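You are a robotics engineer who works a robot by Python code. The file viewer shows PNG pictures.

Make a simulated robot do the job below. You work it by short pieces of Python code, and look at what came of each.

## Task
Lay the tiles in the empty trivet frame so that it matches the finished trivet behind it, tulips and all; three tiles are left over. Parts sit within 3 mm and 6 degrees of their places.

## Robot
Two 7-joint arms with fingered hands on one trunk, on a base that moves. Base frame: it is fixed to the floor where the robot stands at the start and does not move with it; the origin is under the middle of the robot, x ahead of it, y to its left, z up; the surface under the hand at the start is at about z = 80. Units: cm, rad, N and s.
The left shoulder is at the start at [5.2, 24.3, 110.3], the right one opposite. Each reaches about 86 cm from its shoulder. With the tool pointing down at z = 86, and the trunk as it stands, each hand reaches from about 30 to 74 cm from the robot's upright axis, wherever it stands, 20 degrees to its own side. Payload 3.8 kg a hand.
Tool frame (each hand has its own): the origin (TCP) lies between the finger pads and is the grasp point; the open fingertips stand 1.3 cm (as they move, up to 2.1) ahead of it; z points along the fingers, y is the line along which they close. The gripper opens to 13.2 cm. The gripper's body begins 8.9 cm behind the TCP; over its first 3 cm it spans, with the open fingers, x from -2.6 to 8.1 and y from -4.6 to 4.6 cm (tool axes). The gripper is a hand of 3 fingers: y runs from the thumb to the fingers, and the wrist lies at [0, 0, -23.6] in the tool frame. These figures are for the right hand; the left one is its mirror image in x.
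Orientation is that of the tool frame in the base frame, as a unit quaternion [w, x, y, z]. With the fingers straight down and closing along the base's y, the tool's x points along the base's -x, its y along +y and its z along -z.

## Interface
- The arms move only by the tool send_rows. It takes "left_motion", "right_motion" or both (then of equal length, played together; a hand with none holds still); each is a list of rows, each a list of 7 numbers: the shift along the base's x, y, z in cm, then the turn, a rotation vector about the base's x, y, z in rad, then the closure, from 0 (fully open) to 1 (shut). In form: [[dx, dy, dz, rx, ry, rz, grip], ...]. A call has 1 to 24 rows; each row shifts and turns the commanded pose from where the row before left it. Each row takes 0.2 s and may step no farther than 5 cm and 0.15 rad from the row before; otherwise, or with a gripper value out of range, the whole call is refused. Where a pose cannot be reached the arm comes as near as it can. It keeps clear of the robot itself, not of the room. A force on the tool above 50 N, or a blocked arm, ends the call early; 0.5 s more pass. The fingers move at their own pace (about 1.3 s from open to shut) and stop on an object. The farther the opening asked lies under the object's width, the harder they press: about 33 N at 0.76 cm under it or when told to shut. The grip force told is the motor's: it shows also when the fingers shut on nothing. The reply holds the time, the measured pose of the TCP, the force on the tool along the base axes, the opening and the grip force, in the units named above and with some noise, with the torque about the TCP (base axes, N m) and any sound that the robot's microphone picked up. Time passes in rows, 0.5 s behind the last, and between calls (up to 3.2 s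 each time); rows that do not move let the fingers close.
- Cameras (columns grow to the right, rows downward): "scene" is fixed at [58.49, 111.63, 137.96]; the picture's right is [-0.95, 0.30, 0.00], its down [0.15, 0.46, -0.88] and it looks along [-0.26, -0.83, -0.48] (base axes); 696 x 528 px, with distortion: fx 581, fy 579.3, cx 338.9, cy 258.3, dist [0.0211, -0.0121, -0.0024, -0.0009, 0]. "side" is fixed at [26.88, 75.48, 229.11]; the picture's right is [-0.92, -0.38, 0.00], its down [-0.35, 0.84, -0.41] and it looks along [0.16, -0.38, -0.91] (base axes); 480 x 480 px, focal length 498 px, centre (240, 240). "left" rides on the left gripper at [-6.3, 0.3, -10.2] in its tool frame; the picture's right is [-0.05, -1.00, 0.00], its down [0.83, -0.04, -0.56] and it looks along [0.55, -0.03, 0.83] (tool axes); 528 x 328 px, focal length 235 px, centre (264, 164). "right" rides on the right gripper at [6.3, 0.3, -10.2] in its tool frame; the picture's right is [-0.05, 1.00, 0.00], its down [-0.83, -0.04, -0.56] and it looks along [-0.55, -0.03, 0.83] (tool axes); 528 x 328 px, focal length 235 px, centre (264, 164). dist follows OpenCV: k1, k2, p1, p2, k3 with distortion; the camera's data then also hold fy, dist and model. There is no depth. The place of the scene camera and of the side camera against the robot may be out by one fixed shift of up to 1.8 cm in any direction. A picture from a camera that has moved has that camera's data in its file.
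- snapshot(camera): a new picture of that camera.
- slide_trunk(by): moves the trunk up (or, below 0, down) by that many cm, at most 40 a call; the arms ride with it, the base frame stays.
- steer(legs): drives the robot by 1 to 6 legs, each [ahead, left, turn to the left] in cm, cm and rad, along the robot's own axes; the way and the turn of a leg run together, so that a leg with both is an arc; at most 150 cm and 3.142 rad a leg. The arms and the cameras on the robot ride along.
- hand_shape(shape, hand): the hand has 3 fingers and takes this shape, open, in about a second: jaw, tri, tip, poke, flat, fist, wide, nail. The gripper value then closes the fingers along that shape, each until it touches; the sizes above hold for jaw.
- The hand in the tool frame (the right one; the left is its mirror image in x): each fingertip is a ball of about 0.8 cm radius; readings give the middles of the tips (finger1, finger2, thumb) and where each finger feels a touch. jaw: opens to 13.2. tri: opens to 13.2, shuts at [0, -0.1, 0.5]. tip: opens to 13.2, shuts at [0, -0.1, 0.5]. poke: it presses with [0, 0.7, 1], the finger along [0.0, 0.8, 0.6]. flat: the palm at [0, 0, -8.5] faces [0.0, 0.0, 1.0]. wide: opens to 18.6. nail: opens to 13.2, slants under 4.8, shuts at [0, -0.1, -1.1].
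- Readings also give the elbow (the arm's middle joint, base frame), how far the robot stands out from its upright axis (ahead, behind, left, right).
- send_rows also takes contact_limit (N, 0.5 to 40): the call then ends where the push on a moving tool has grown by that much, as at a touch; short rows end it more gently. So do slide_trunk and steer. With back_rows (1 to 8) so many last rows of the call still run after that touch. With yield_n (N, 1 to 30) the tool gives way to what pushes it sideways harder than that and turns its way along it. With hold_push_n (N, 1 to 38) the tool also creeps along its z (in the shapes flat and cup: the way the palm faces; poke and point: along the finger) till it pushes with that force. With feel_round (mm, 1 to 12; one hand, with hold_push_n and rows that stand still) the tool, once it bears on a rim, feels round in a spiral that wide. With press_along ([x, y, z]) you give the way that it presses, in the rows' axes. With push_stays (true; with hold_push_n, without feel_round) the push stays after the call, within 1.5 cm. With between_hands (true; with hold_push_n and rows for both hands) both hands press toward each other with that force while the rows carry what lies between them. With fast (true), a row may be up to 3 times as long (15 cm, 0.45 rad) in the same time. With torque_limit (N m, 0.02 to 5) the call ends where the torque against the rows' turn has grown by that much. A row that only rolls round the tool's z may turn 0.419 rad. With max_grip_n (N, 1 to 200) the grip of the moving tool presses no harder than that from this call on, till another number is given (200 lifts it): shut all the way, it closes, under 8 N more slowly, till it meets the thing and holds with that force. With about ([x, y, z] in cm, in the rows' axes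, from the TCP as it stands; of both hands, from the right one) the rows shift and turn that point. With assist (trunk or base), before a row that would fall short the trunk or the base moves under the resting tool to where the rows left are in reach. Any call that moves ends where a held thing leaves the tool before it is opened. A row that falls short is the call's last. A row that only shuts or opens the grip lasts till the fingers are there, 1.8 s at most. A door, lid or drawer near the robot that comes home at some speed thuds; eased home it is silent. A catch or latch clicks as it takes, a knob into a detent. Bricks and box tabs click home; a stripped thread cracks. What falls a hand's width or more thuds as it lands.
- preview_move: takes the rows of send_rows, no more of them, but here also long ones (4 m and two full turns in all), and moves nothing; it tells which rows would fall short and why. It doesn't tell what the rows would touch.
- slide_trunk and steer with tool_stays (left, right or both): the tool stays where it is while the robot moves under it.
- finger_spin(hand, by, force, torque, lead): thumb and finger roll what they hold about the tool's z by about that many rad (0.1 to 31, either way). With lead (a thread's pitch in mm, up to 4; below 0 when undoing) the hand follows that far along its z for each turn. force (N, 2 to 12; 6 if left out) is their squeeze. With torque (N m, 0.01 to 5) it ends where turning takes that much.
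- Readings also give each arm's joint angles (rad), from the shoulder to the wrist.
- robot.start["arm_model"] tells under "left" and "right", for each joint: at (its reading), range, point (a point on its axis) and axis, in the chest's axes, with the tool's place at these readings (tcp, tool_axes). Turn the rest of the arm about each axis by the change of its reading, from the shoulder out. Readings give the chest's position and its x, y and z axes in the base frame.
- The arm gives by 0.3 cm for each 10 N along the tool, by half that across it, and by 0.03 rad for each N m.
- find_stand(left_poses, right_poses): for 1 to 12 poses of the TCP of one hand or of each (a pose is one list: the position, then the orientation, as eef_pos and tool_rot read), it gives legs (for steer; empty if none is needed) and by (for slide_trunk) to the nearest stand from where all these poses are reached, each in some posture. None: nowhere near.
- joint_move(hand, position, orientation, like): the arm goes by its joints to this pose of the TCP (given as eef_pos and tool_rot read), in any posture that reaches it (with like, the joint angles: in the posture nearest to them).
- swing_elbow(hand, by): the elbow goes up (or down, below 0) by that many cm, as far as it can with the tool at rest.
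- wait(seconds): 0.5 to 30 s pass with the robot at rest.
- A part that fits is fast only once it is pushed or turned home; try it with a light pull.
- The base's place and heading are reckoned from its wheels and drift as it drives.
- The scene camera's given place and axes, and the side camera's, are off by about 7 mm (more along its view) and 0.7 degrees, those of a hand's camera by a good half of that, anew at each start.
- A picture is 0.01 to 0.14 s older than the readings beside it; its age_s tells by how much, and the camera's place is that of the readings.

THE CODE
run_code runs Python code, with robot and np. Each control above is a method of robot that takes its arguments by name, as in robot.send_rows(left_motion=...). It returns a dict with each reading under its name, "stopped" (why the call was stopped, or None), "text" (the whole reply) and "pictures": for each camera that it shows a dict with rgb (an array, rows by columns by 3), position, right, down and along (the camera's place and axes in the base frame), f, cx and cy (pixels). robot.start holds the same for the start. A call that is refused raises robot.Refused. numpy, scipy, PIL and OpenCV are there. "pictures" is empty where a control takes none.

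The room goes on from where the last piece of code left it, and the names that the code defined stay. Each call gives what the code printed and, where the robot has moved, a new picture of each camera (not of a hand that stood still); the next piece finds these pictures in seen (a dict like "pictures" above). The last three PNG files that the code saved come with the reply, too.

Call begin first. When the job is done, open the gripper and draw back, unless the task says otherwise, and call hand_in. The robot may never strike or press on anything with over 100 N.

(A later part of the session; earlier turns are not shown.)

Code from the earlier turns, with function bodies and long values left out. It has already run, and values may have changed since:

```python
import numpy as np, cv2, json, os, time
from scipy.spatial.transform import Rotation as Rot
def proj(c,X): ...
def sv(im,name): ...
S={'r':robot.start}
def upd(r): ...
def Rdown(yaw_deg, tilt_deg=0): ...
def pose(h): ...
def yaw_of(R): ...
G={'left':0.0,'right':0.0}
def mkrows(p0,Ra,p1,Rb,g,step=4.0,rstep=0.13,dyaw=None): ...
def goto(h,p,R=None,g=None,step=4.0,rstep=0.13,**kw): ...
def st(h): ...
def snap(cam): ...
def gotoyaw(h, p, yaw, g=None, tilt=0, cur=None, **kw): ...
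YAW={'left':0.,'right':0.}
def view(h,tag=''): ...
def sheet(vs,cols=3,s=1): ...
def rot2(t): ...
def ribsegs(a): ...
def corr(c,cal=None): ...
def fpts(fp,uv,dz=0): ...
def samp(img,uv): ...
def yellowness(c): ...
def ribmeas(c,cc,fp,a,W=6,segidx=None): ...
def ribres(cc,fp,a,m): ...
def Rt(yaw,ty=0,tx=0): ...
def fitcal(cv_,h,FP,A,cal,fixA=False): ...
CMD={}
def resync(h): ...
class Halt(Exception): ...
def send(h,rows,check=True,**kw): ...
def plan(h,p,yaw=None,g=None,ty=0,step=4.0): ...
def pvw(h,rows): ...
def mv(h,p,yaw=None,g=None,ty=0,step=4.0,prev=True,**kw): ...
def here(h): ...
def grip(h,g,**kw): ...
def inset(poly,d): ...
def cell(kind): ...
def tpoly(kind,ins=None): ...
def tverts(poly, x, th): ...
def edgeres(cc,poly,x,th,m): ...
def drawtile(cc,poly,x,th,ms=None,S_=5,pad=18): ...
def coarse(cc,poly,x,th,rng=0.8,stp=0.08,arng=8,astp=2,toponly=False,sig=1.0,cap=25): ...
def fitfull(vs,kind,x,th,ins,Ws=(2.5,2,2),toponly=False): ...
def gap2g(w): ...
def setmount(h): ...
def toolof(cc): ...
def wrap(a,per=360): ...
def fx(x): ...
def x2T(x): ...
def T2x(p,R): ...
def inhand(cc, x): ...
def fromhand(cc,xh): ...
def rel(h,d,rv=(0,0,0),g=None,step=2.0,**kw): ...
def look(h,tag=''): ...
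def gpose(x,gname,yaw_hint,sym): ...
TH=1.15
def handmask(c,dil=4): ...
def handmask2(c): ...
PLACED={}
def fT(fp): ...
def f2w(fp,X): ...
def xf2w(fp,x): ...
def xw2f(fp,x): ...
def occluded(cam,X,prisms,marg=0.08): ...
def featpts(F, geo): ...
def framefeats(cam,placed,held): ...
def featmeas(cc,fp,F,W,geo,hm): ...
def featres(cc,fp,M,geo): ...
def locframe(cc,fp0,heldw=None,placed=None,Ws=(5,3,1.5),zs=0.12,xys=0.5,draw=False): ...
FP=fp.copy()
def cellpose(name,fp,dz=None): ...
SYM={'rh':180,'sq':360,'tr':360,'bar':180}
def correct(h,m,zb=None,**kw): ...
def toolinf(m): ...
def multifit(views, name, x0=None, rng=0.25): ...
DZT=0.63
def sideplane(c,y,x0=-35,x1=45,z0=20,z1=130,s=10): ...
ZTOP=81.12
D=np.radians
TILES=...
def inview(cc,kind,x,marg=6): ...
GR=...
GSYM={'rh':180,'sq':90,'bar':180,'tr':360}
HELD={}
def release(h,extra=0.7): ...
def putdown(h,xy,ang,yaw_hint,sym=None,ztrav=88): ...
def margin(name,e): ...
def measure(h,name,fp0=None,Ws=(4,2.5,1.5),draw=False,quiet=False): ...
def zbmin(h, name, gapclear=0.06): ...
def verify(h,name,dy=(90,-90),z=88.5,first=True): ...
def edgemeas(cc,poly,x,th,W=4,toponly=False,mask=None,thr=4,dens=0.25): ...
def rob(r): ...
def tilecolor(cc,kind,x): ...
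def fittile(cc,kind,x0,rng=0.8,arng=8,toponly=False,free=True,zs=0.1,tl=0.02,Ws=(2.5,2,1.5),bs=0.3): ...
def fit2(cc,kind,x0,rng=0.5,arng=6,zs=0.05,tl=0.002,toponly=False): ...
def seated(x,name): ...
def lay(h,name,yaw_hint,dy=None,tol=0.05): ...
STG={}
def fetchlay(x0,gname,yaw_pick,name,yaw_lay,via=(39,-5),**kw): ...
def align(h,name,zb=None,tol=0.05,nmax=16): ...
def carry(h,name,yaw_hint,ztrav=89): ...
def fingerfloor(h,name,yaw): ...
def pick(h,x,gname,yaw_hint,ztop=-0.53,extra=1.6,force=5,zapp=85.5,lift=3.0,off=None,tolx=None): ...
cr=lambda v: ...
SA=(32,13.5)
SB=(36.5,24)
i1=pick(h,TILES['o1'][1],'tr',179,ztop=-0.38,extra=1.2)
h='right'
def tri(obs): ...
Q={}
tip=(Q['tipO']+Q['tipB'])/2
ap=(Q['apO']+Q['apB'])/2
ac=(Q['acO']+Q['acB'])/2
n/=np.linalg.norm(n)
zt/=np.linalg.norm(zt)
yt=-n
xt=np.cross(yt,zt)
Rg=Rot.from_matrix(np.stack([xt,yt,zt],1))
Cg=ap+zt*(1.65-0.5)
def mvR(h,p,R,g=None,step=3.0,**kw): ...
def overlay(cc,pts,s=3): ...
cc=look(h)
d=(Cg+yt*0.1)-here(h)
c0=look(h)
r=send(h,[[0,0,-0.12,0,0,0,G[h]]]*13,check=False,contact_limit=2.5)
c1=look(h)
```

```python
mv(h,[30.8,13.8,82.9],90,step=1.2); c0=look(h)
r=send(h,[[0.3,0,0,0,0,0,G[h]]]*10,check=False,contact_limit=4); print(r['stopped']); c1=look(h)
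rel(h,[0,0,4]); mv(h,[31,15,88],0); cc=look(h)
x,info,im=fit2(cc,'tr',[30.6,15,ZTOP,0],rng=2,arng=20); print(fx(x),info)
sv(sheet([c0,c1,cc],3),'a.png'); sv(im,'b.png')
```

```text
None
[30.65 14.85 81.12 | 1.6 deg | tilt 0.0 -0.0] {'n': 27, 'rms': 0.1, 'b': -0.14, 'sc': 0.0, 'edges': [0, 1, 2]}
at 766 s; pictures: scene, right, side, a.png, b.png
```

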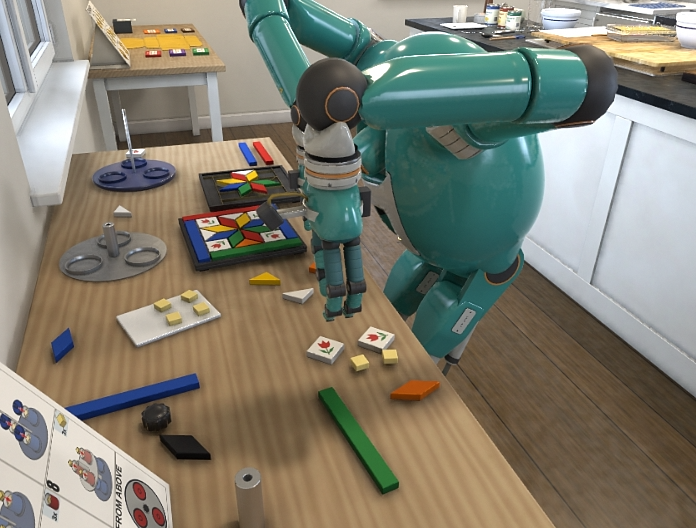

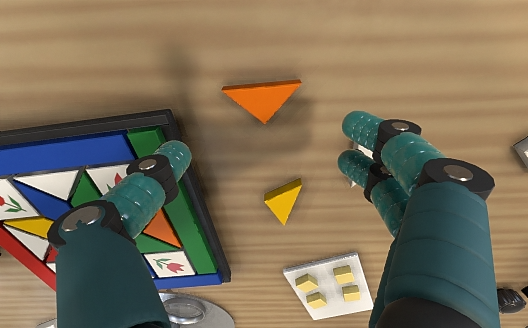

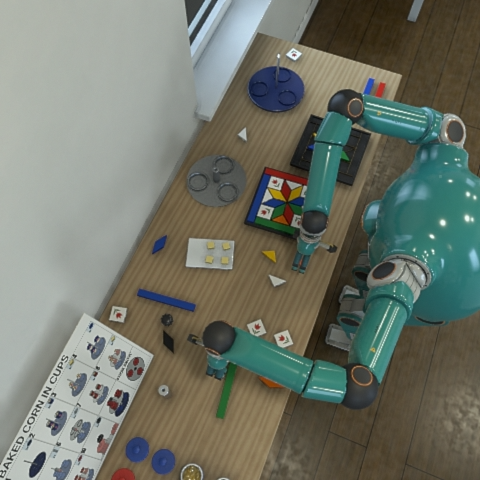

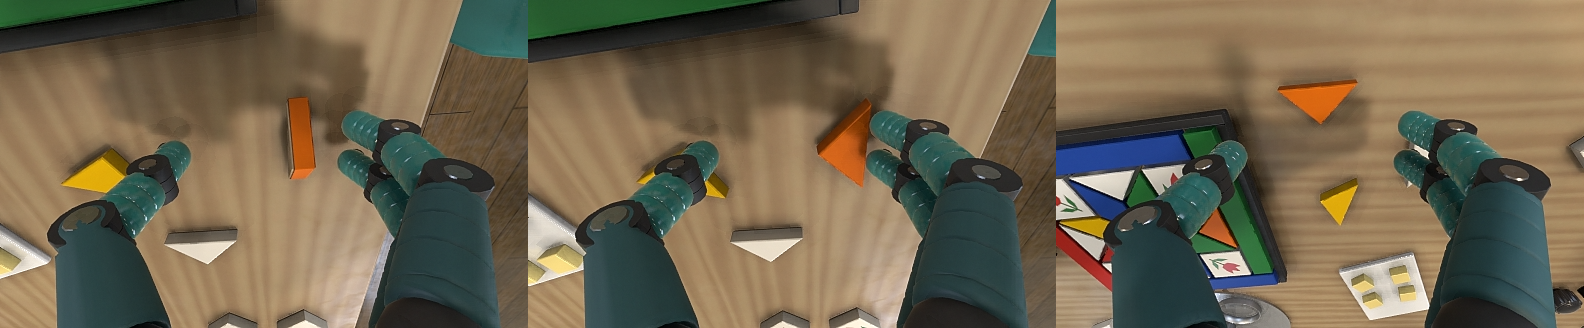

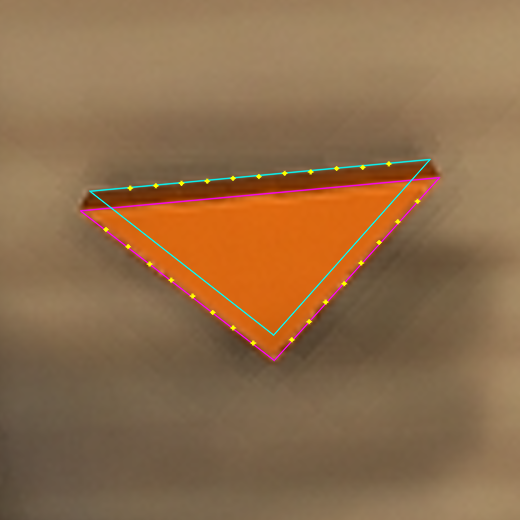

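```python
ZC=85.8
def carry(h,name,yaw_hint,ztrav=None):
    xh=HELD[h]['xh']; tg=cellpose(name,FP); yaw=yaw_hint+wrap(np.degrees(tg[3]-xh[3])-yaw_hint,SYM[HELD[h]['kind']]); xy=tg[:2]-rot2(np.radians(yaw))@xh[:2]
    mv(h,np.r_[here(h)[:2],ZC],step=1); mv(h,[*xy,ZC],yaw,step=2); mv(h,[*xy,FP[2]+1.6+TH-xh[2]],yaw,step=1); return yaw
def fetchlay(x0,gname,yaw_pick,name,yaw_lay,via=(39,-5),ztop=-0.42,**kw):
    if via is not None and here(h)[1]<-10: mv(h,[*via,91],yaw_pick)
    mv(h,[x0[0]+1,x0[1],89],yaw_pick)
    i1=pick(h,x0,gname,yaw_pick,ztop=ztop,**kw)
    mv(h,np.r_[here(h)[:2],ZC],step=1)
    if via is not None: mv(h,[*via,ZC],(YAW[h]*2+yaw_lay)/3,step=2)
    x,i2=lay(h,name,yaw_lay)
    if name not in PLACED: sv(sheet(i1+i2,3),'a.png'); raise Halt('not seated')
    return i1[1:]+i2[:1]+i2[-1:]
st(h); r=upd(robot.swing_elbow(hand=h,by=-8)); resync(h); st(h)
ia=fetchlay(x[:4],'tr',-88,'T1',-179,extra=1.2); sv(sheet(ia,3),'a.png'); st(h)
```

```text
right pos [31.1  14.95 88.11] yaw -0.1 z [-0.004 -0.004 -1.   ] gap 8.16 gf 0.1 F [0.2, -0.1, 0.0] q [2.508, 0.222, -1.799, 1.714, 2.065, -0.988, 0.202] elb [33.92, -10.55, 127.25] base [0.23, -0.2, -0.003]
right pos [31.01 14.89 87.99] yaw -0.1 z [-0.004 -0.004 -1.   ] gap 8.16 gf 0.0 F [0.0, -1.0, 0.5] q [2.229, 0.255, -1.524, 1.721, 1.77, -1.297, 0.326] elb [37.62, -13.41, 119.01] base [0.23, -0.2, -0.003]
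before [-0.06 0.14 -0.43 | 90.0 deg | tilt -0.0 0.1] {'n': 27, 'rms': 0.17, 'b': -0.12, 'sc': 0.0, 'edges': [0, 1, 2]} it 2
held [0.03 0.07 -0.43 | 89.2 deg | tilt -0.1 -0.1] {'n': 18, 'rms': 0.21, 'b': 0.08, 'sc': 0.0, 'edges': [0, 1, 2]} gap 1.68 5.1 [[1.25, 1.55, 0.67], [-1.18, 1.52, 0.56], [0.06, -1.94, 0.44]]
release height 0.69
T1 err -0.029 0.132 zb 1.58 ang -0.06 mg 0.135 | [0.02 0.08 -0.43 | 89.3 deg | tilt -0.1 -0.1] 18 0.27 | [ 36.54 -29.72  82.07] [21, 30, 36] 0.18 0.008
T1 err 0.027 -0.024 zb 0.72 ang 0.26 mg 0.042 | [0.02 0.09 -0.43 | 89.6 deg | tilt -0.1 -0.1] 18 0.27 | [ 36.55 -29.63  81.95] [21, 26, 35] 0.23 0.009
T1 off -0.13 0.00 z 0.61 ang 0.1 tilt -0.6 0.2 corners z [0.63 0.58 0.61] ins 0.19 mad 0.10 n [27, 27, 27]
SEATED
right pos [ 36.35 -24.53  88.58] yaw 11.5 z [-0.002  0.002 -1.   ] gap 13.16 gf 0.0 F [-0.5, 0.6, 0.5] q [2.295, 1.522, -1.998, 2.363, 1.688, -1.157, -0.572] elb [23.81, -49.1, 123.98] base [0.23, -0.2, -0.003]
at 800 s; pictures: scene, right, side, a.png
```

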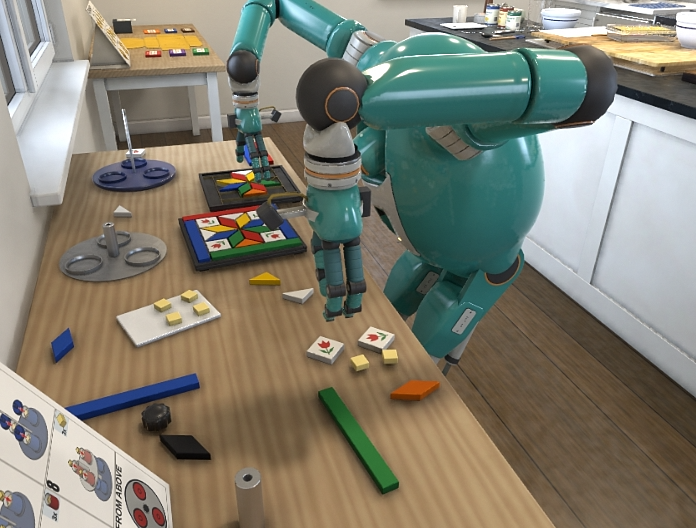

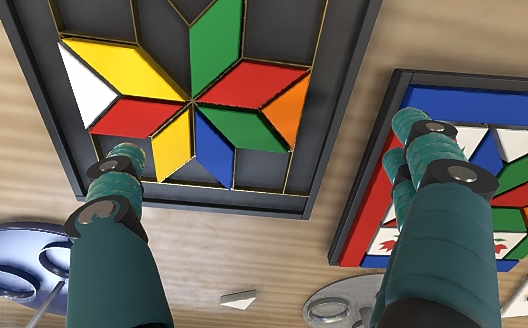

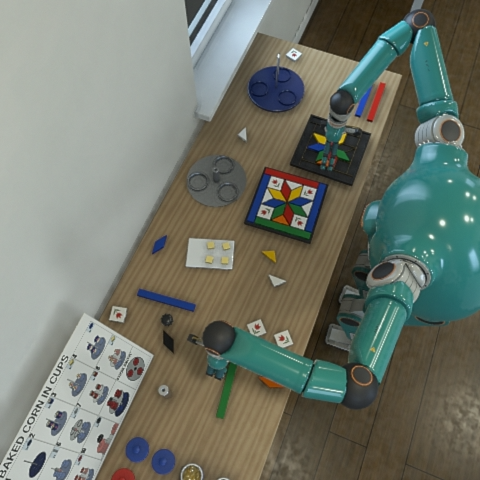

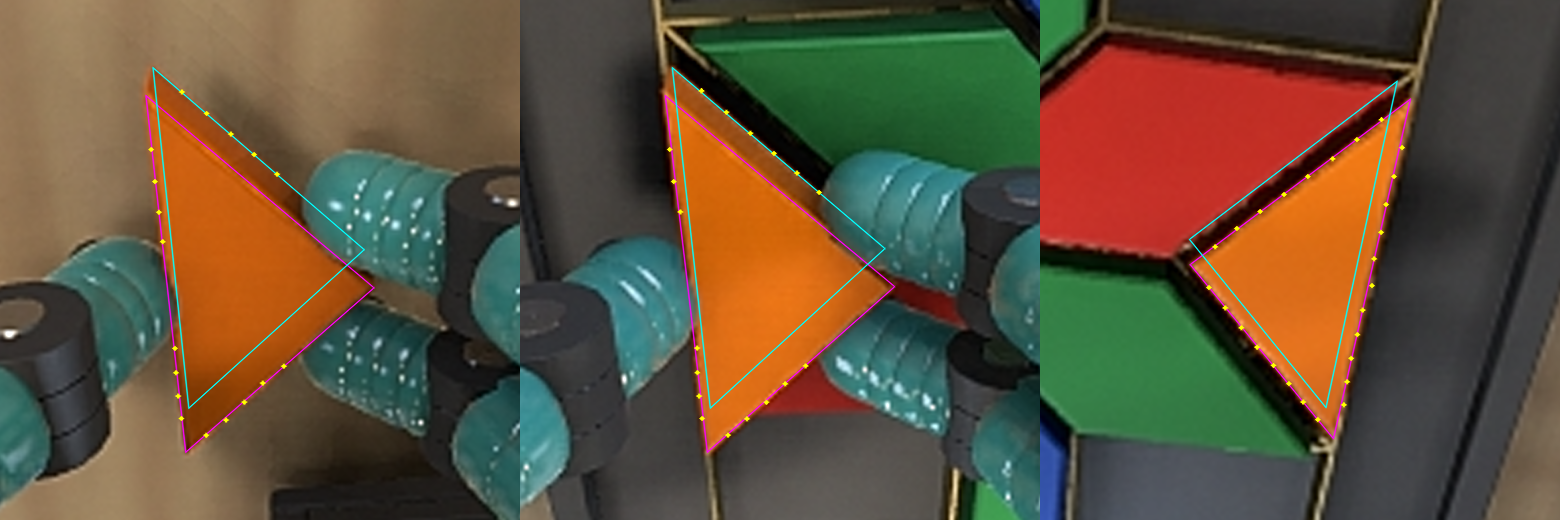

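```python
_ms=measure
BIAS=0.03
def measure(h,name,**kw):
    m=_ms(h,name,**kw); yw=np.radians(YAW[h])-FP[3]; m['e'][:2]+=BIAS*np.array([np.cos(yw),np.sin(yw)]); m['mg']=margin(name,m['e']); return m
ib=fetchlay(STG['w1'],'tr',0,'T0',90,extra=1.2); st(h)
mv('right',[38,-32,95],0)
def putdown(h,xy,ang,yaw_hint,sym=None,ztrav=85.5,via=None):
    H=HELD[h]; xh=H['xh']; yaw=yaw_hint+wrap(ang-np.degrees(xh[3])-yaw_hint,sym or SYM[H['kind']]); p=np.array(xy)-rot2(np.radians(yaw))@xh[:2]
    mv(h,np.r_[here(h)[:2],ztrav],step=1)
    if via is not None: mv(h,[*via,ztrav],(YAW[h]+yaw)/2,step=2)
    mv(h,[*p,ztrav],yaw,step=2); zz=ZTOP-xh[2]
    mv(h,[*p,zz+1.0],yaw,step=1.5); send(h,[[0,0,-0.15,0,0,0,G[h]]]*8,check=False,contact_limit=2.5)
    release(h,1.2); rel(h,[0,0,4],step=1.5)
    cc=look(h); x,info,im=fit2(cc,H['kind'],np.r_[xy,ZTOP,np.radians(yaw)+xh[3]],rng=0.6,zs=0.08); print('put',fx(x),info); HELD.pop(h)
    return np.r_[x[:2],ZTOP,x[3]],im
h='left'; mv(h,[38,41,90],-45)
i1=pick(h,TILES['s1'][1],'sq',-45,ztop=-0.36,extra=1.4)
STG['s1'],im=putdown(h,SA,-90,0,via=(37,24)); st(h)
sv(sheet(ib+i1+[im],3,0.75),'a.png')
```

```text
before [0.02 0.15 -0.46 | 90.3 deg | tilt -0.0 0.1] {'n': 27, 'rms': 0.21, 'b': 0.17, 'sc': 0.0, 'edges': [0, 1, 2]} it 2
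held [-0.47 0.18 -0.47 | 90.4 deg | tilt 0.1 0.3] {'n': 17, 'rms': 0.5, 'b': -0.19, 'sc': 0.0, 'edges': [0, 1, 2]} gap 1.89 4.7 [[1.17, 1.72, 0.51], [-1.14, 1.59, 0.43], [0.06, -1.72, 0.36]]
release height 0.65
T0 err -0.049 0.135 zb 1.64 ang 0.45 mg 0.153 | [-0.48 0.18 -0.47 | 90.8 deg | tilt 0.1 0.4] 14 0.49 | [ 36.51 -29.73  81.98] [33, 17, 29] 0.2 0.008
T0 err -0.014 -0.109 zb 0.67 ang -0.01 mg 0.088 | [-0.47 0.17 -0.47 | 90.8 deg | tilt 0.1 0.4] 15 0.5 | [ 36.48 -29.64  81.89] [33, 17, 29] 0.22 0.008
T0 err -0.053 -0.061 zb 0.67 ang 0.14 mg 0.084 | [-0.42 0.20 -0.47 | 91.0 deg | tilt 0.1 0.3] 14 0.22 | [ 36.48 -29.65  81.9 ] [34, 17, 29] 0.22 0.008
T0 err -0.005 -0.158 zb 0.64 ang -0.04 mg 0.117 | [-0.52 0.15 -0.47 | 90.8 deg | tilt 0.1 0.4] 15 0.36 | [ 36.48 -29.63  81.89] [33, 17, 29] 0.23 0.008
T0 err 0.018 -0.048 zb 0.58 ang -0.00 mg 0.021 | [-0.52 0.15 -0.47 | 90.8 deg | tilt 0.1 0.4] 15 0.26 | [ 36.4  -29.82  82.02] [34, 17, 28] 0.22 0.009
T0 off 0.11 0.27 z 1.04 ang -0.7 tilt 6.8 6.3 corners z [1.23 0.56 1.25] ins 0.18 mad 0.10 n [27, 27, 27]
NOT SEATED
Traceback (most recent call last):
  File "code61", line 6, in <module>
    ib=fetchlay(STG['w1'],'tr',0,'T0',90,extra=1.2); st(h)
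  File "code60", line 13, in fetchlay
    if name not in PLACED: sv(sheet(i1+i2,3),'a.png'); raise Halt('not seated')
                                                       ^^^^^^^^^^^^^^^^^^^^^^^^
Halt: not seated
at 839 s; pictures: scene, right, side, a.png
```

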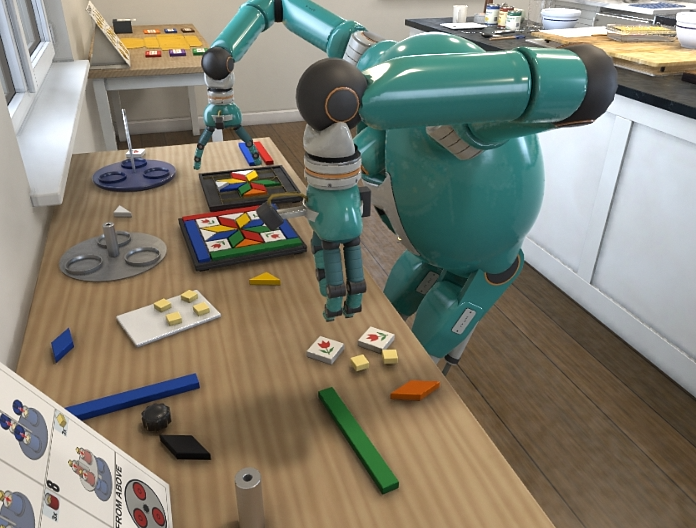

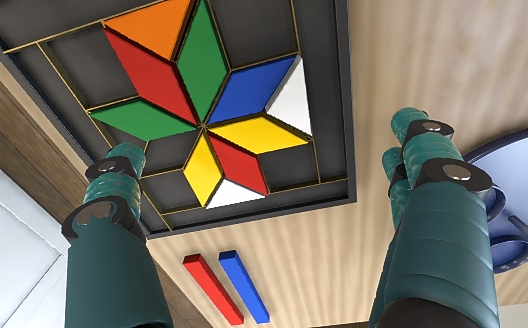

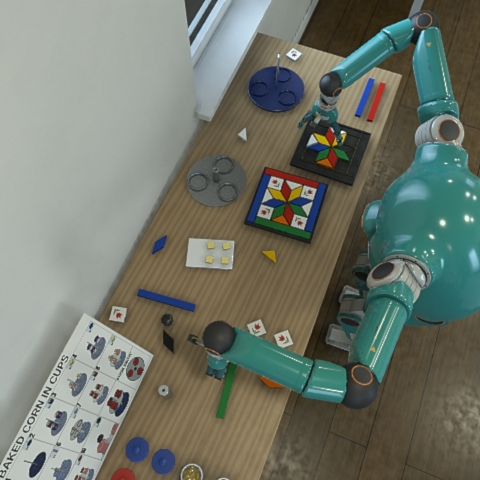

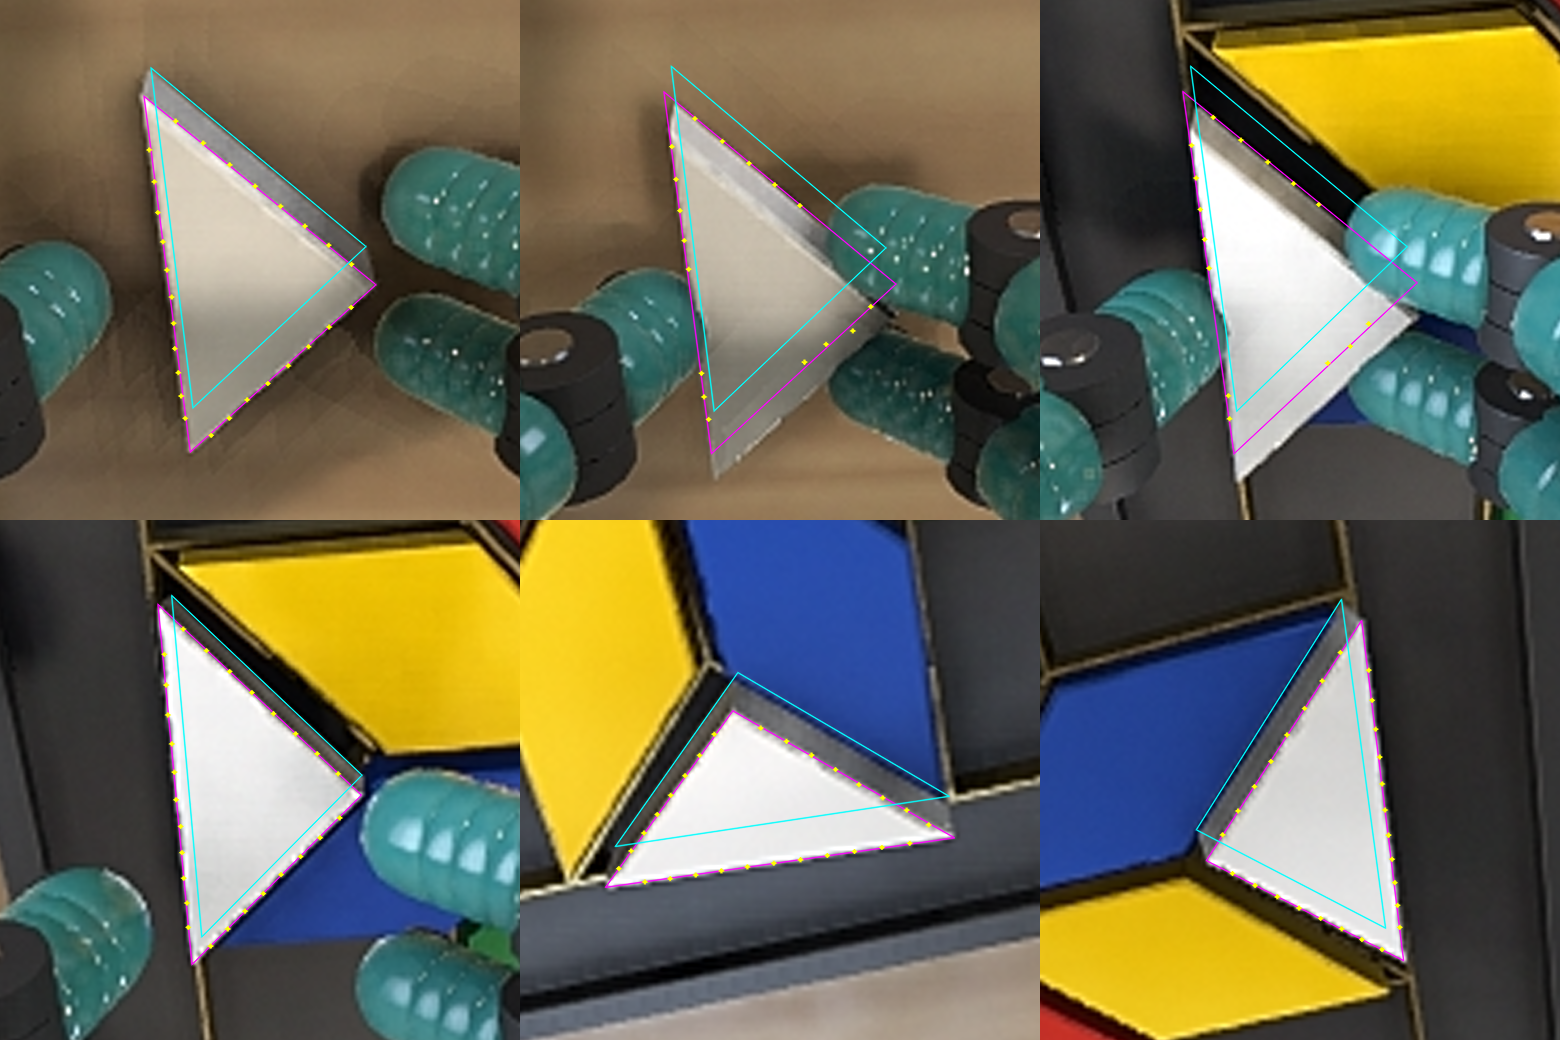

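```python
xT=np.array(xw2f(FP,cellpose('T0',FP))); xT[:2]+=[0.11,0.27]; xT[2]=1.04; xT[4:6]=D([6.8,6.3])
def nudge(h,name,xf,pt,dvec,yaw,push=2.0):
    # pt: point on the tile top (frame coords); dvec: slide in frame coords
    R=Rt(yaw,0,-12); mv(h,np.r_[here(h)[:2],max(here(h)[2],87.5)],yaw,g=0.55)
    th=np.array(S['r'][h+'_fingertips'][2]); th=np.array([0,th[1],0.41])
    P=f2w(FP,pt)+[0,0,0.88]; p=P-R.apply(th)
    mvR(h,p+[0,0,3],R); mvR(h,p+[0,0,0.7],R,step=1); c0=look(h)
    r=send(h,[[0,0,-0.1,0,0,0,G[h]]]*12,check=False,contact_limit=1.5); print(r['stopped'],'thumb z over plan',round(pose(h)[0][2]-p[2],2))
    d=np.r_[rot2(FP[3])@dvec,0]; n=int(np.ceil(np.linalg.norm(d)/0.06))
    r=send(h,[[0,0,0,0,0,0,G[h]]]*2+[list(map(float,[*(d/n),0,0,0,G[h]]))]*n,check=False,hold_push_n=push,press_along=[0,0,-1]); print(r['stopped'],'thumb z over plan',round(pose(h)[0][2]-p[2],2),r[h+'_ft_force'])
    c1=look(h); rel(h,[0,0,3.5],step=0.7); mvR(h,here(h)+[0,0,0.5],Rt(yaw)); return [c0,c1]
h='right'
top,_=tverts(tpoly('tr'),xT,TH); cs=nudge(h,'T0',xT,top.mean(0),np.array([0,-0.5]),90)
mv(h,[*cellpose('T0',FP)[:2],87],90)
x,ims=verify(h,'T0',(-100,-190)); print(seated(x,'T0')); sv(sheet(cs,2,1.5),'a.png'); sv(np.hstack(ims),'b.png')
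```

```text
stopped in row 6 (right hand): the force on the tool changed by as much as was asked; the commanded pose now lies on the row's line, as far along as the tool got thumb z over plan 0.35
None thumb z over plan 0.33 [-0.6, 0.0, 2.7]
T0 off 0.12 0.25 z 1.04 ang -0.6 tilt 6.6 6.6 corners z [1.25 0.56 1.24] ins 0.17 mad 0.08 n [27, 27, 27]
False
at 863 s; pictures: scene, side, a.png, b.png
```

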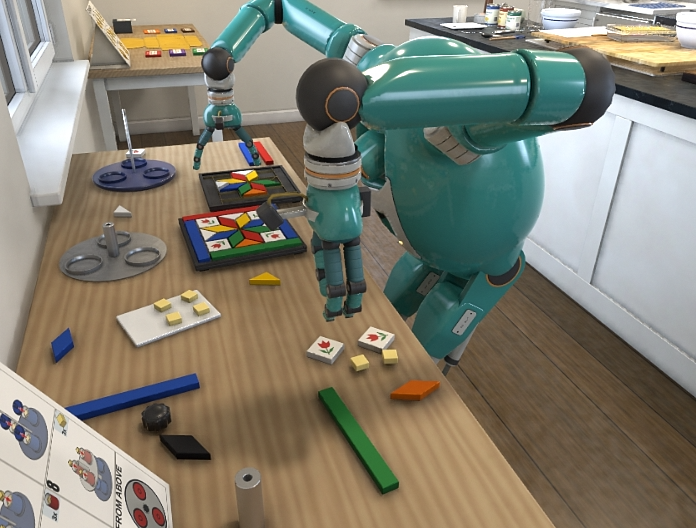

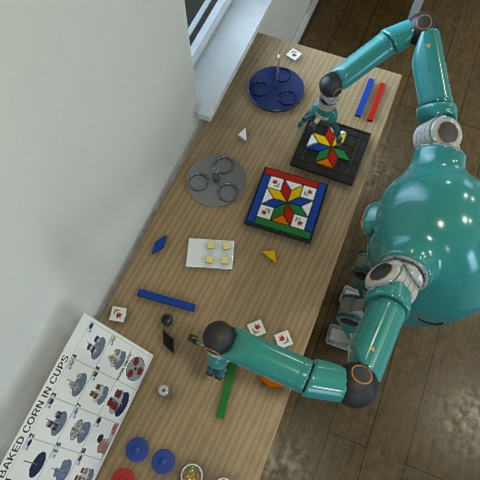

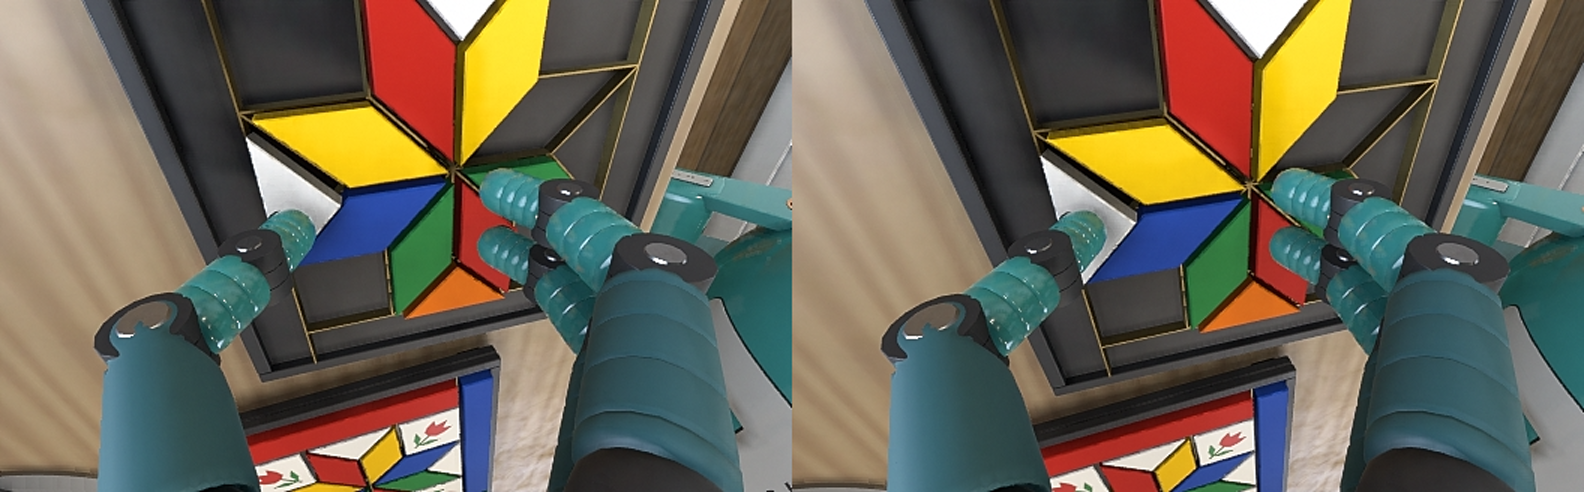

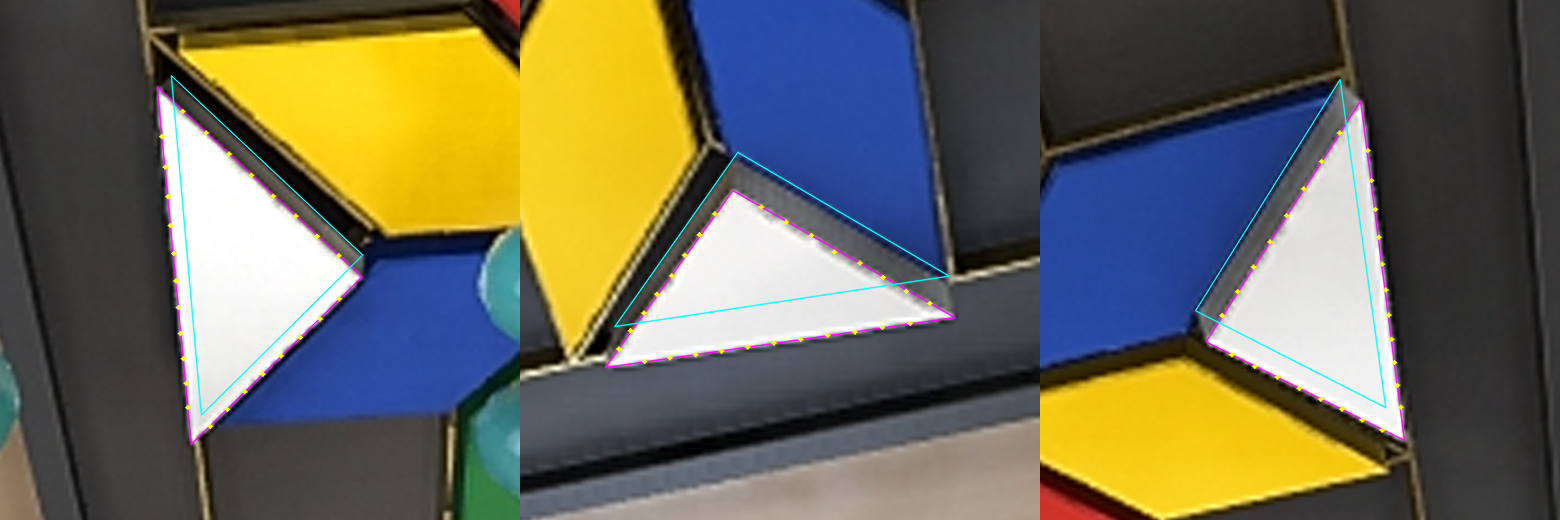

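```python
def sidepush(h,start,dvec,yaw,g=0.15,limit=4,ztouch=DZT+0.08,up_=0.1):
    mv(h,np.r_[here(h)[:2],max(here(h)[2],87)],yaw,g=g)
    th=np.array([0,S['r'][h+'_fingertips'][2][1],0.41]); R=Rt(yaw)
    p=f2w(FP,[*start,ztouch+0.8])-R.apply(th)
    mv(h,p+[0,0,2.5],yaw); mv(h,p+[0,0,0.6],yaw,step=1)
    r=send(h,[[0,0,-0.1,0,0,0,G[h]]]*9,check=False,contact_limit=1.5); print(r['stopped'],'z over plan',round(pose(h)[0][2]-p[2],2))
    rel(h,[0,0,up_]); c0=look(h); print('z',round(pose(h)[0][2]-p[2],2),S['r'][h+'_ft_force'])
    d=np.r_[rot2(FP[3])@dvec,0]; n=int(np.ceil(np.linalg.norm(d)/0.08))
    r=send(h,[list(map(float,[*(d/n),0,0,0,G[h]]))]*n,check=False,contact_limit=limit); print(r['stopped'],r[h+'_ft_force'],pose(h)[0]-p)
    c1=look(h); rel(h,[0,0,3.5],step=0.7); return [c0,c1]
cs=sidepush(h,(5.75,2.65),np.array([0.35,-0.94])*1.3,-160)
mv(h,[*cellpose('T0',FP)[:2],87.5],-150)
x,ims=verify(h,'T0',(100,200)); print(seated(x,'T0')); sv(sheet(cs,2,1.5),'a.png'); sv(np.hstack(ims),'b.png')
```

```text
stopped in row 7 (right hand): the force on the tool changed by as much as was asked; the commanded pose now lies on the row's line, as far along as the tool got z over plan -0.13
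z -0.11 [0.0, 0.7, 0.9]
None [0.0, -0.4, -0.5] [ 0.61619597 -1.04085601  0.18230337]
T0 off 0.05 0.12 z 0.60 ang 0.0 tilt 0.4 -0.7 corners z [0.58 0.59 0.63] ins 0.18 mad 0.07 n [27, 27, 27]
True
at 884 s; pictures: scene, right, side, a.png, b.png
```

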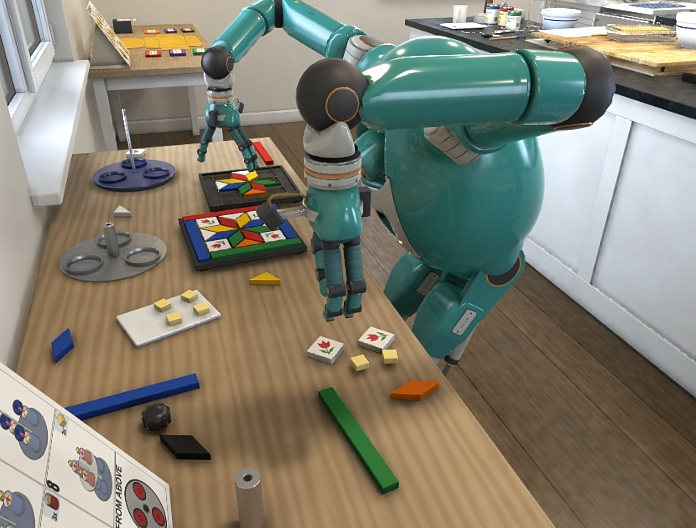

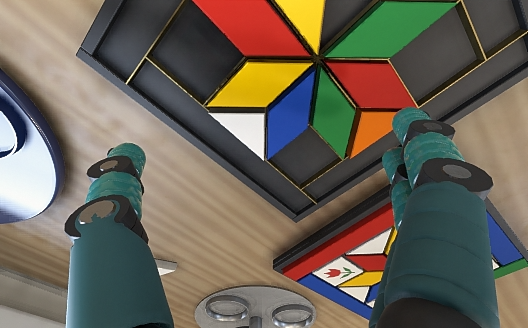

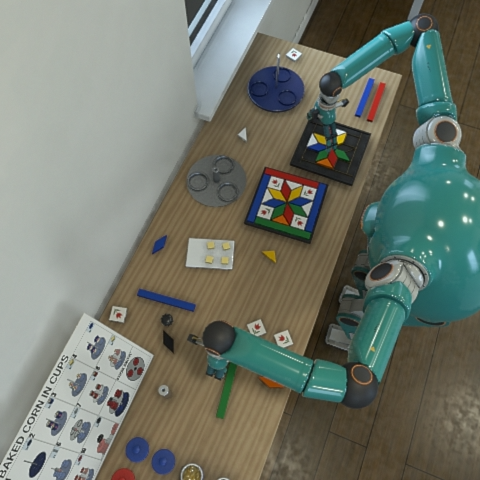

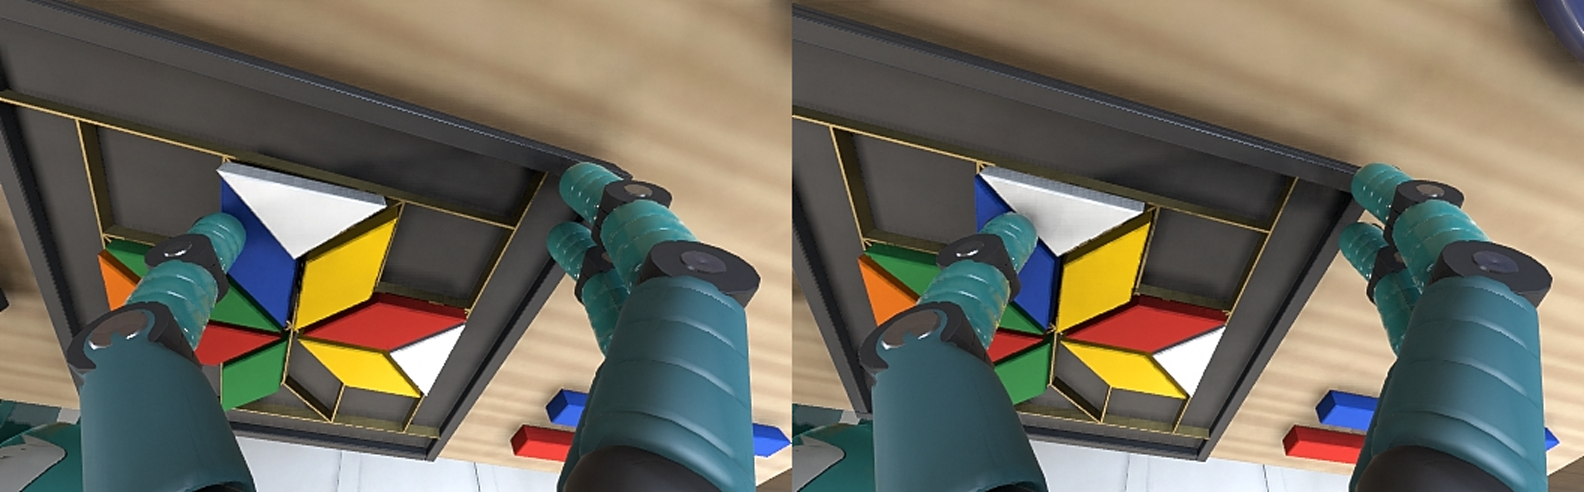

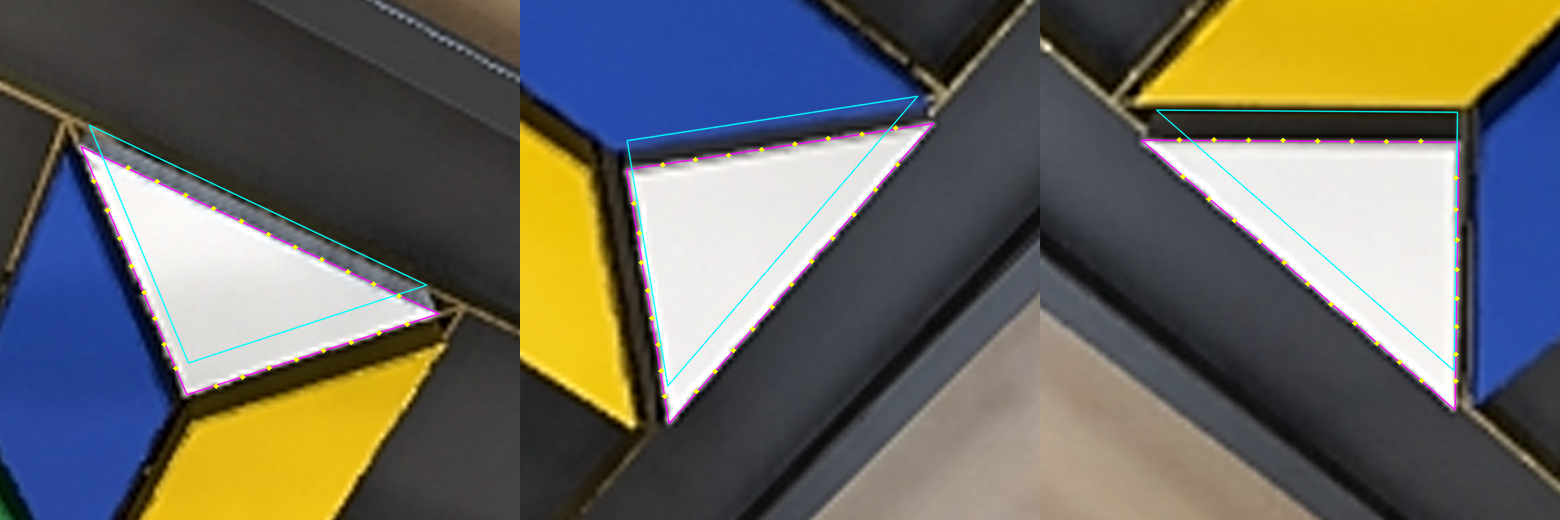

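```python
PLACED['T0']=x
def pick(h,x,gname,yaw_hint,ztop=-0.43,extra=1.6,force=5,zapp=85.5,lift=3.0,off=None,tolx=None,rng0=1.2):
    kind,al,off0,w=GR[gname]; x=np.array(x,float)[:4]; ims=[]; off=off0 if off is None else off
    if tolx is None: tolx={'rh':0.07,'tr':0.1,'sq':0.15,'bar':0.25}[kind]
    def gp(x,hint):
        yaw=hint+wrap(np.degrees(x[3])-al-hint,GSYM[kind]); return x[:2]+rot2(np.radians(yaw))@np.array(off),yaw
    xy,yaw=gp(x,yaw_hint); g=gap2g(w+extra+(0.6 if kind=='tr' else 0))
    mv(h,[*xy,max(here(h)[2],zapp)],yaw,g=g); mv(h,[*xy,zapp],yaw)
    rng=rng0; U=np.zeros(3); B=[]
    for it in range(12):
        cc=look(h); x,info,im=fit2(cc,kind,np.r_[x[:2],ZTOP,x[3]],rng=rng,arng=6 if it==0 else 2,zs=0.08); rng=0.3
        if info['n']<12 or info['rms']>0.9: sv(im,'fail.png'); raise Halt('poor tile fit %s'%info)
        xy,yaw=gp(x,yaw); p,R=toolof(cc)
        zrel=0.6*(x[2]-p[2])+0.4*(ZTOP-pose(h)[0][2]); sh=(zrel-(x[2]-p[2]))*(-0.58 if h=='right' else 0.58)
        d=np.r_[xy-p[:2]+rot2(np.radians(yaw))@[sh,0],zrel-ztop]; rv=(Rt(yaw)*R.inv()).as_rotvec(); dh=rot2(-np.radians(yaw))@d[:2]
        if it>0 and abs(dh[0])<tolx+0.003*it and abs(dh[1])<0.15 and abs(d[2])<0.06+0.003*it and abs(rv[2])<0.015: break
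        if it==11: raise Halt('no good grip pose')
        if it==0: rv[:2]*=0.5; rel(h,[d[0],d[1],d[2]/2],rv,step=1.0); rel(h,[0,0,d[2]/2],step=0.7)
        else:
            B.append(d+U); du=np.mean(B[-4:],0)-U; U=U+du; YAW[h]+=np.degrees(rv[2])
            send(h,[[0,0,0.3,0,0,0,g],[float(du[0]),float(du[1]),0,0,0,float(rv[2]),g],[0,0,float(du[2]-0.3),0,0,0,g]])
    xh=inhand(cc,x); xh[0]+=sh; xh[2]=zrel; ims.append(im); print('before',fx(xh),info,'it',it); xb=xh.copy()
    grip(h,1.0,max_grip_n=force); r=send(h,[[0,0,0,0,0,0,1.0]]*3)
    if abs(r[h+'_finger_gap']-w)>0.7: raise Halt('gap %s'%r[h+'_finger_gap'])
    rel(h,[0,0,0.6],step=0.3); rel(h,[0,0,lift-0.6],step=0.8)
    ft=np.array(S['r'][h+'_fingertips']); xh[1]=0.5*xh[1]+0.5*((ft[:2,1].mean()+ft[2,1])/2+(0.22 if kind=='tr' else 0.03))
    cc=look(h); x,info,im=fit2(cc,kind,fromhand(cc,xh),rng=0.15,arng=2,zs=0.04,tl=0.015); xh=inhand(cc,x); ims.append(im)
    print('held',fx(xh),info,'gap',S['r'][h+'_finger_gap'],S['r'][h+'_grasp_force'],ft.tolist())
    HELD[h]=dict(kind=kind,xh=xh,w=w)
    if abs(wrap(np.degrees(xh[3])-al,GSYM[kind]))>4 or info['rms']>0.9 or abs(xh[0]-xb[0])>0.18: sv(np.hstack(ims),'fail.png'); raise Halt('tile moved in the grip')
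    return ims
mv('right',[38,-32,95],0)
def putdown(h,xy,ang,yaw_hint,sym=None,ztrav=85.5,via=None):
    H=HELD[h]; xh=H['xh']; yaw=yaw_hint+wrap(ang-np.degrees(xh[3])-yaw_hint,sym or SYM[H['kind']]); p=np.array(xy)-rot2(np.radians(yaw))@xh[:2]
    mv(h,np.r_[here(h)[:2],ztrav],step=1)
    if via is not None: mv(h,[*via,ztrav],(YAW[h]+yaw)/2,step=2)
    mv(h,[*p,ztrav],yaw,step=2); zz=ZTOP-xh[2]
    mv(h,[*p,zz+1.0],yaw,step=1.5); send(h,[[0,0,-0.15,0,0,0,G[h]]]*8,check=False,contact_limit=2.5)
    release(h,1.2); rel(h,[0,0,4],step=1.5)
    cc=look(h); x,info,im=fit2(cc,H['kind'],np.r_[xy,ZTOP,np.radians(yaw)+xh[3]],rng=0.6,zs=0.08); print('put',fx(x),info); HELD.pop(h)
    return np.r_[x[:2],ZTOP,x[3]],im
h='left'; mv(h,[38,41,90],-45)
i1=pick(h,TILES['s1'][1],'sq',-45,ztop=-0.36,extra=1.4)
STG['s1'],im=putdown(h,SA,-90,0,via=(37,24)); st(h)
mv(h,[38,20,89],60); mv(h,[36,38,89],132)
i2=pick(h,TILES['s2'][1],'sq',132,ztop=-0.36,extra=1.1); st(h)
STG['s2'],im2=putdown(h,SB,0,180,via=(35,34)); st(h)
mv(h,np.r_[here(h)[:2],92]); mv(h,[42,40,98],90); mv(h,[40,56,101],0)
sv(sheet(i1+[im]+i2+[im2],3,0.75),'a.png')
```

```text
before [0.00 -0.13 -0.42 | -89.6 deg | tilt -0.1 -0.1] {'n': 32, 'rms': 0.28, 'b': 0.56, 'sc': 0.0, 'edges': [0, 1, 2, 3]} it 1
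held [-0.06 -0.03 -0.42 | -89.5 deg | tilt -0.6 0.0] {'n': 25, 'rms': 0.43, 'b': -0.05, 'sc': 0.0, 'edges': [0, 1, 2, 3]} gap 3.85 4.1 [[-1.23, 2.79, 0.59], [1.22, 2.89, 0.59], [0.1, -2.91, 0.51]]
put [32.03 13.62 81.15 | -90.5 deg | tilt -0.0 0.0] {'n': 32, 'rms': 0.18, 'b': 0.2, 'sc': 0.0, 'edges': [0, 1, 2, 3]}
left pos [32.11 13.78 85.39] yaw -0.7 z [ 0.004 -0.004 -1.   ] gap 5.69 gf 0.0 F [-0.9, -0.9, -0.2] q [1.381, 1.012, -0.932, 2.447, -1.709, 1.763, 0.093] elb [32.29, 43.06, 103.55] base [0.23, -0.2, -0.003]
before [-0.02 -0.07 -0.39 | -180.0 deg | tilt -0.3 -0.1] {'n': 32, 'rms': 0.44, 'b': 0.2, 'sc': 0.0, 'edges': [0, 1, 2, 3]} it 2
held [-0.01 -0.08 -0.40 | 179.6 deg | tilt -0.0 -0.2] {'n': 25, 'rms': 0.3, 'b': -0.08, 'sc': 0.0, 'edges': [0, 1, 2, 3]} gap 3.97 5.4 [[-1.16, 2.77, 0.48], [1.2, 2.83, 0.45], [0.05, -3.06, 0.4]]
left pos [27.8  40.21 84.52] yaw 133.1 z [-0.003 -0.001 -1.   ] gap 3.97 gf 5.4 F [-0.7, -0.4, 0.0] q [0.801, 2.227, -0.902, 2.445, -1.443, 0.85, 1.395] elb [8.01, 51.77, 127.33] base [0.23, -0.2, -0.003]
put [36.27 24.00 81.17 | 360.0 deg | tilt 0.0 -0.0] {'n': 32, 'rms': 0.2, 'b': 0.32, 'sc': 0.0, 'edges': [0, 1, 2, 3]}
left pos [36.51 23.81 85.54] yaw -179.5 z [ 0.002  0.004 -1.   ] gap 5.69 gf 0.0 F [0.2, 0.8, 0.1] q [1.162, 1.337, -0.733, 2.349, -1.662, 1.655, 2.827] elb [24.27, 50.77, 107.2] base [0.23, -0.2, -0.003]
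at 938 s; pictures: scene, right, left, side, a.png
```

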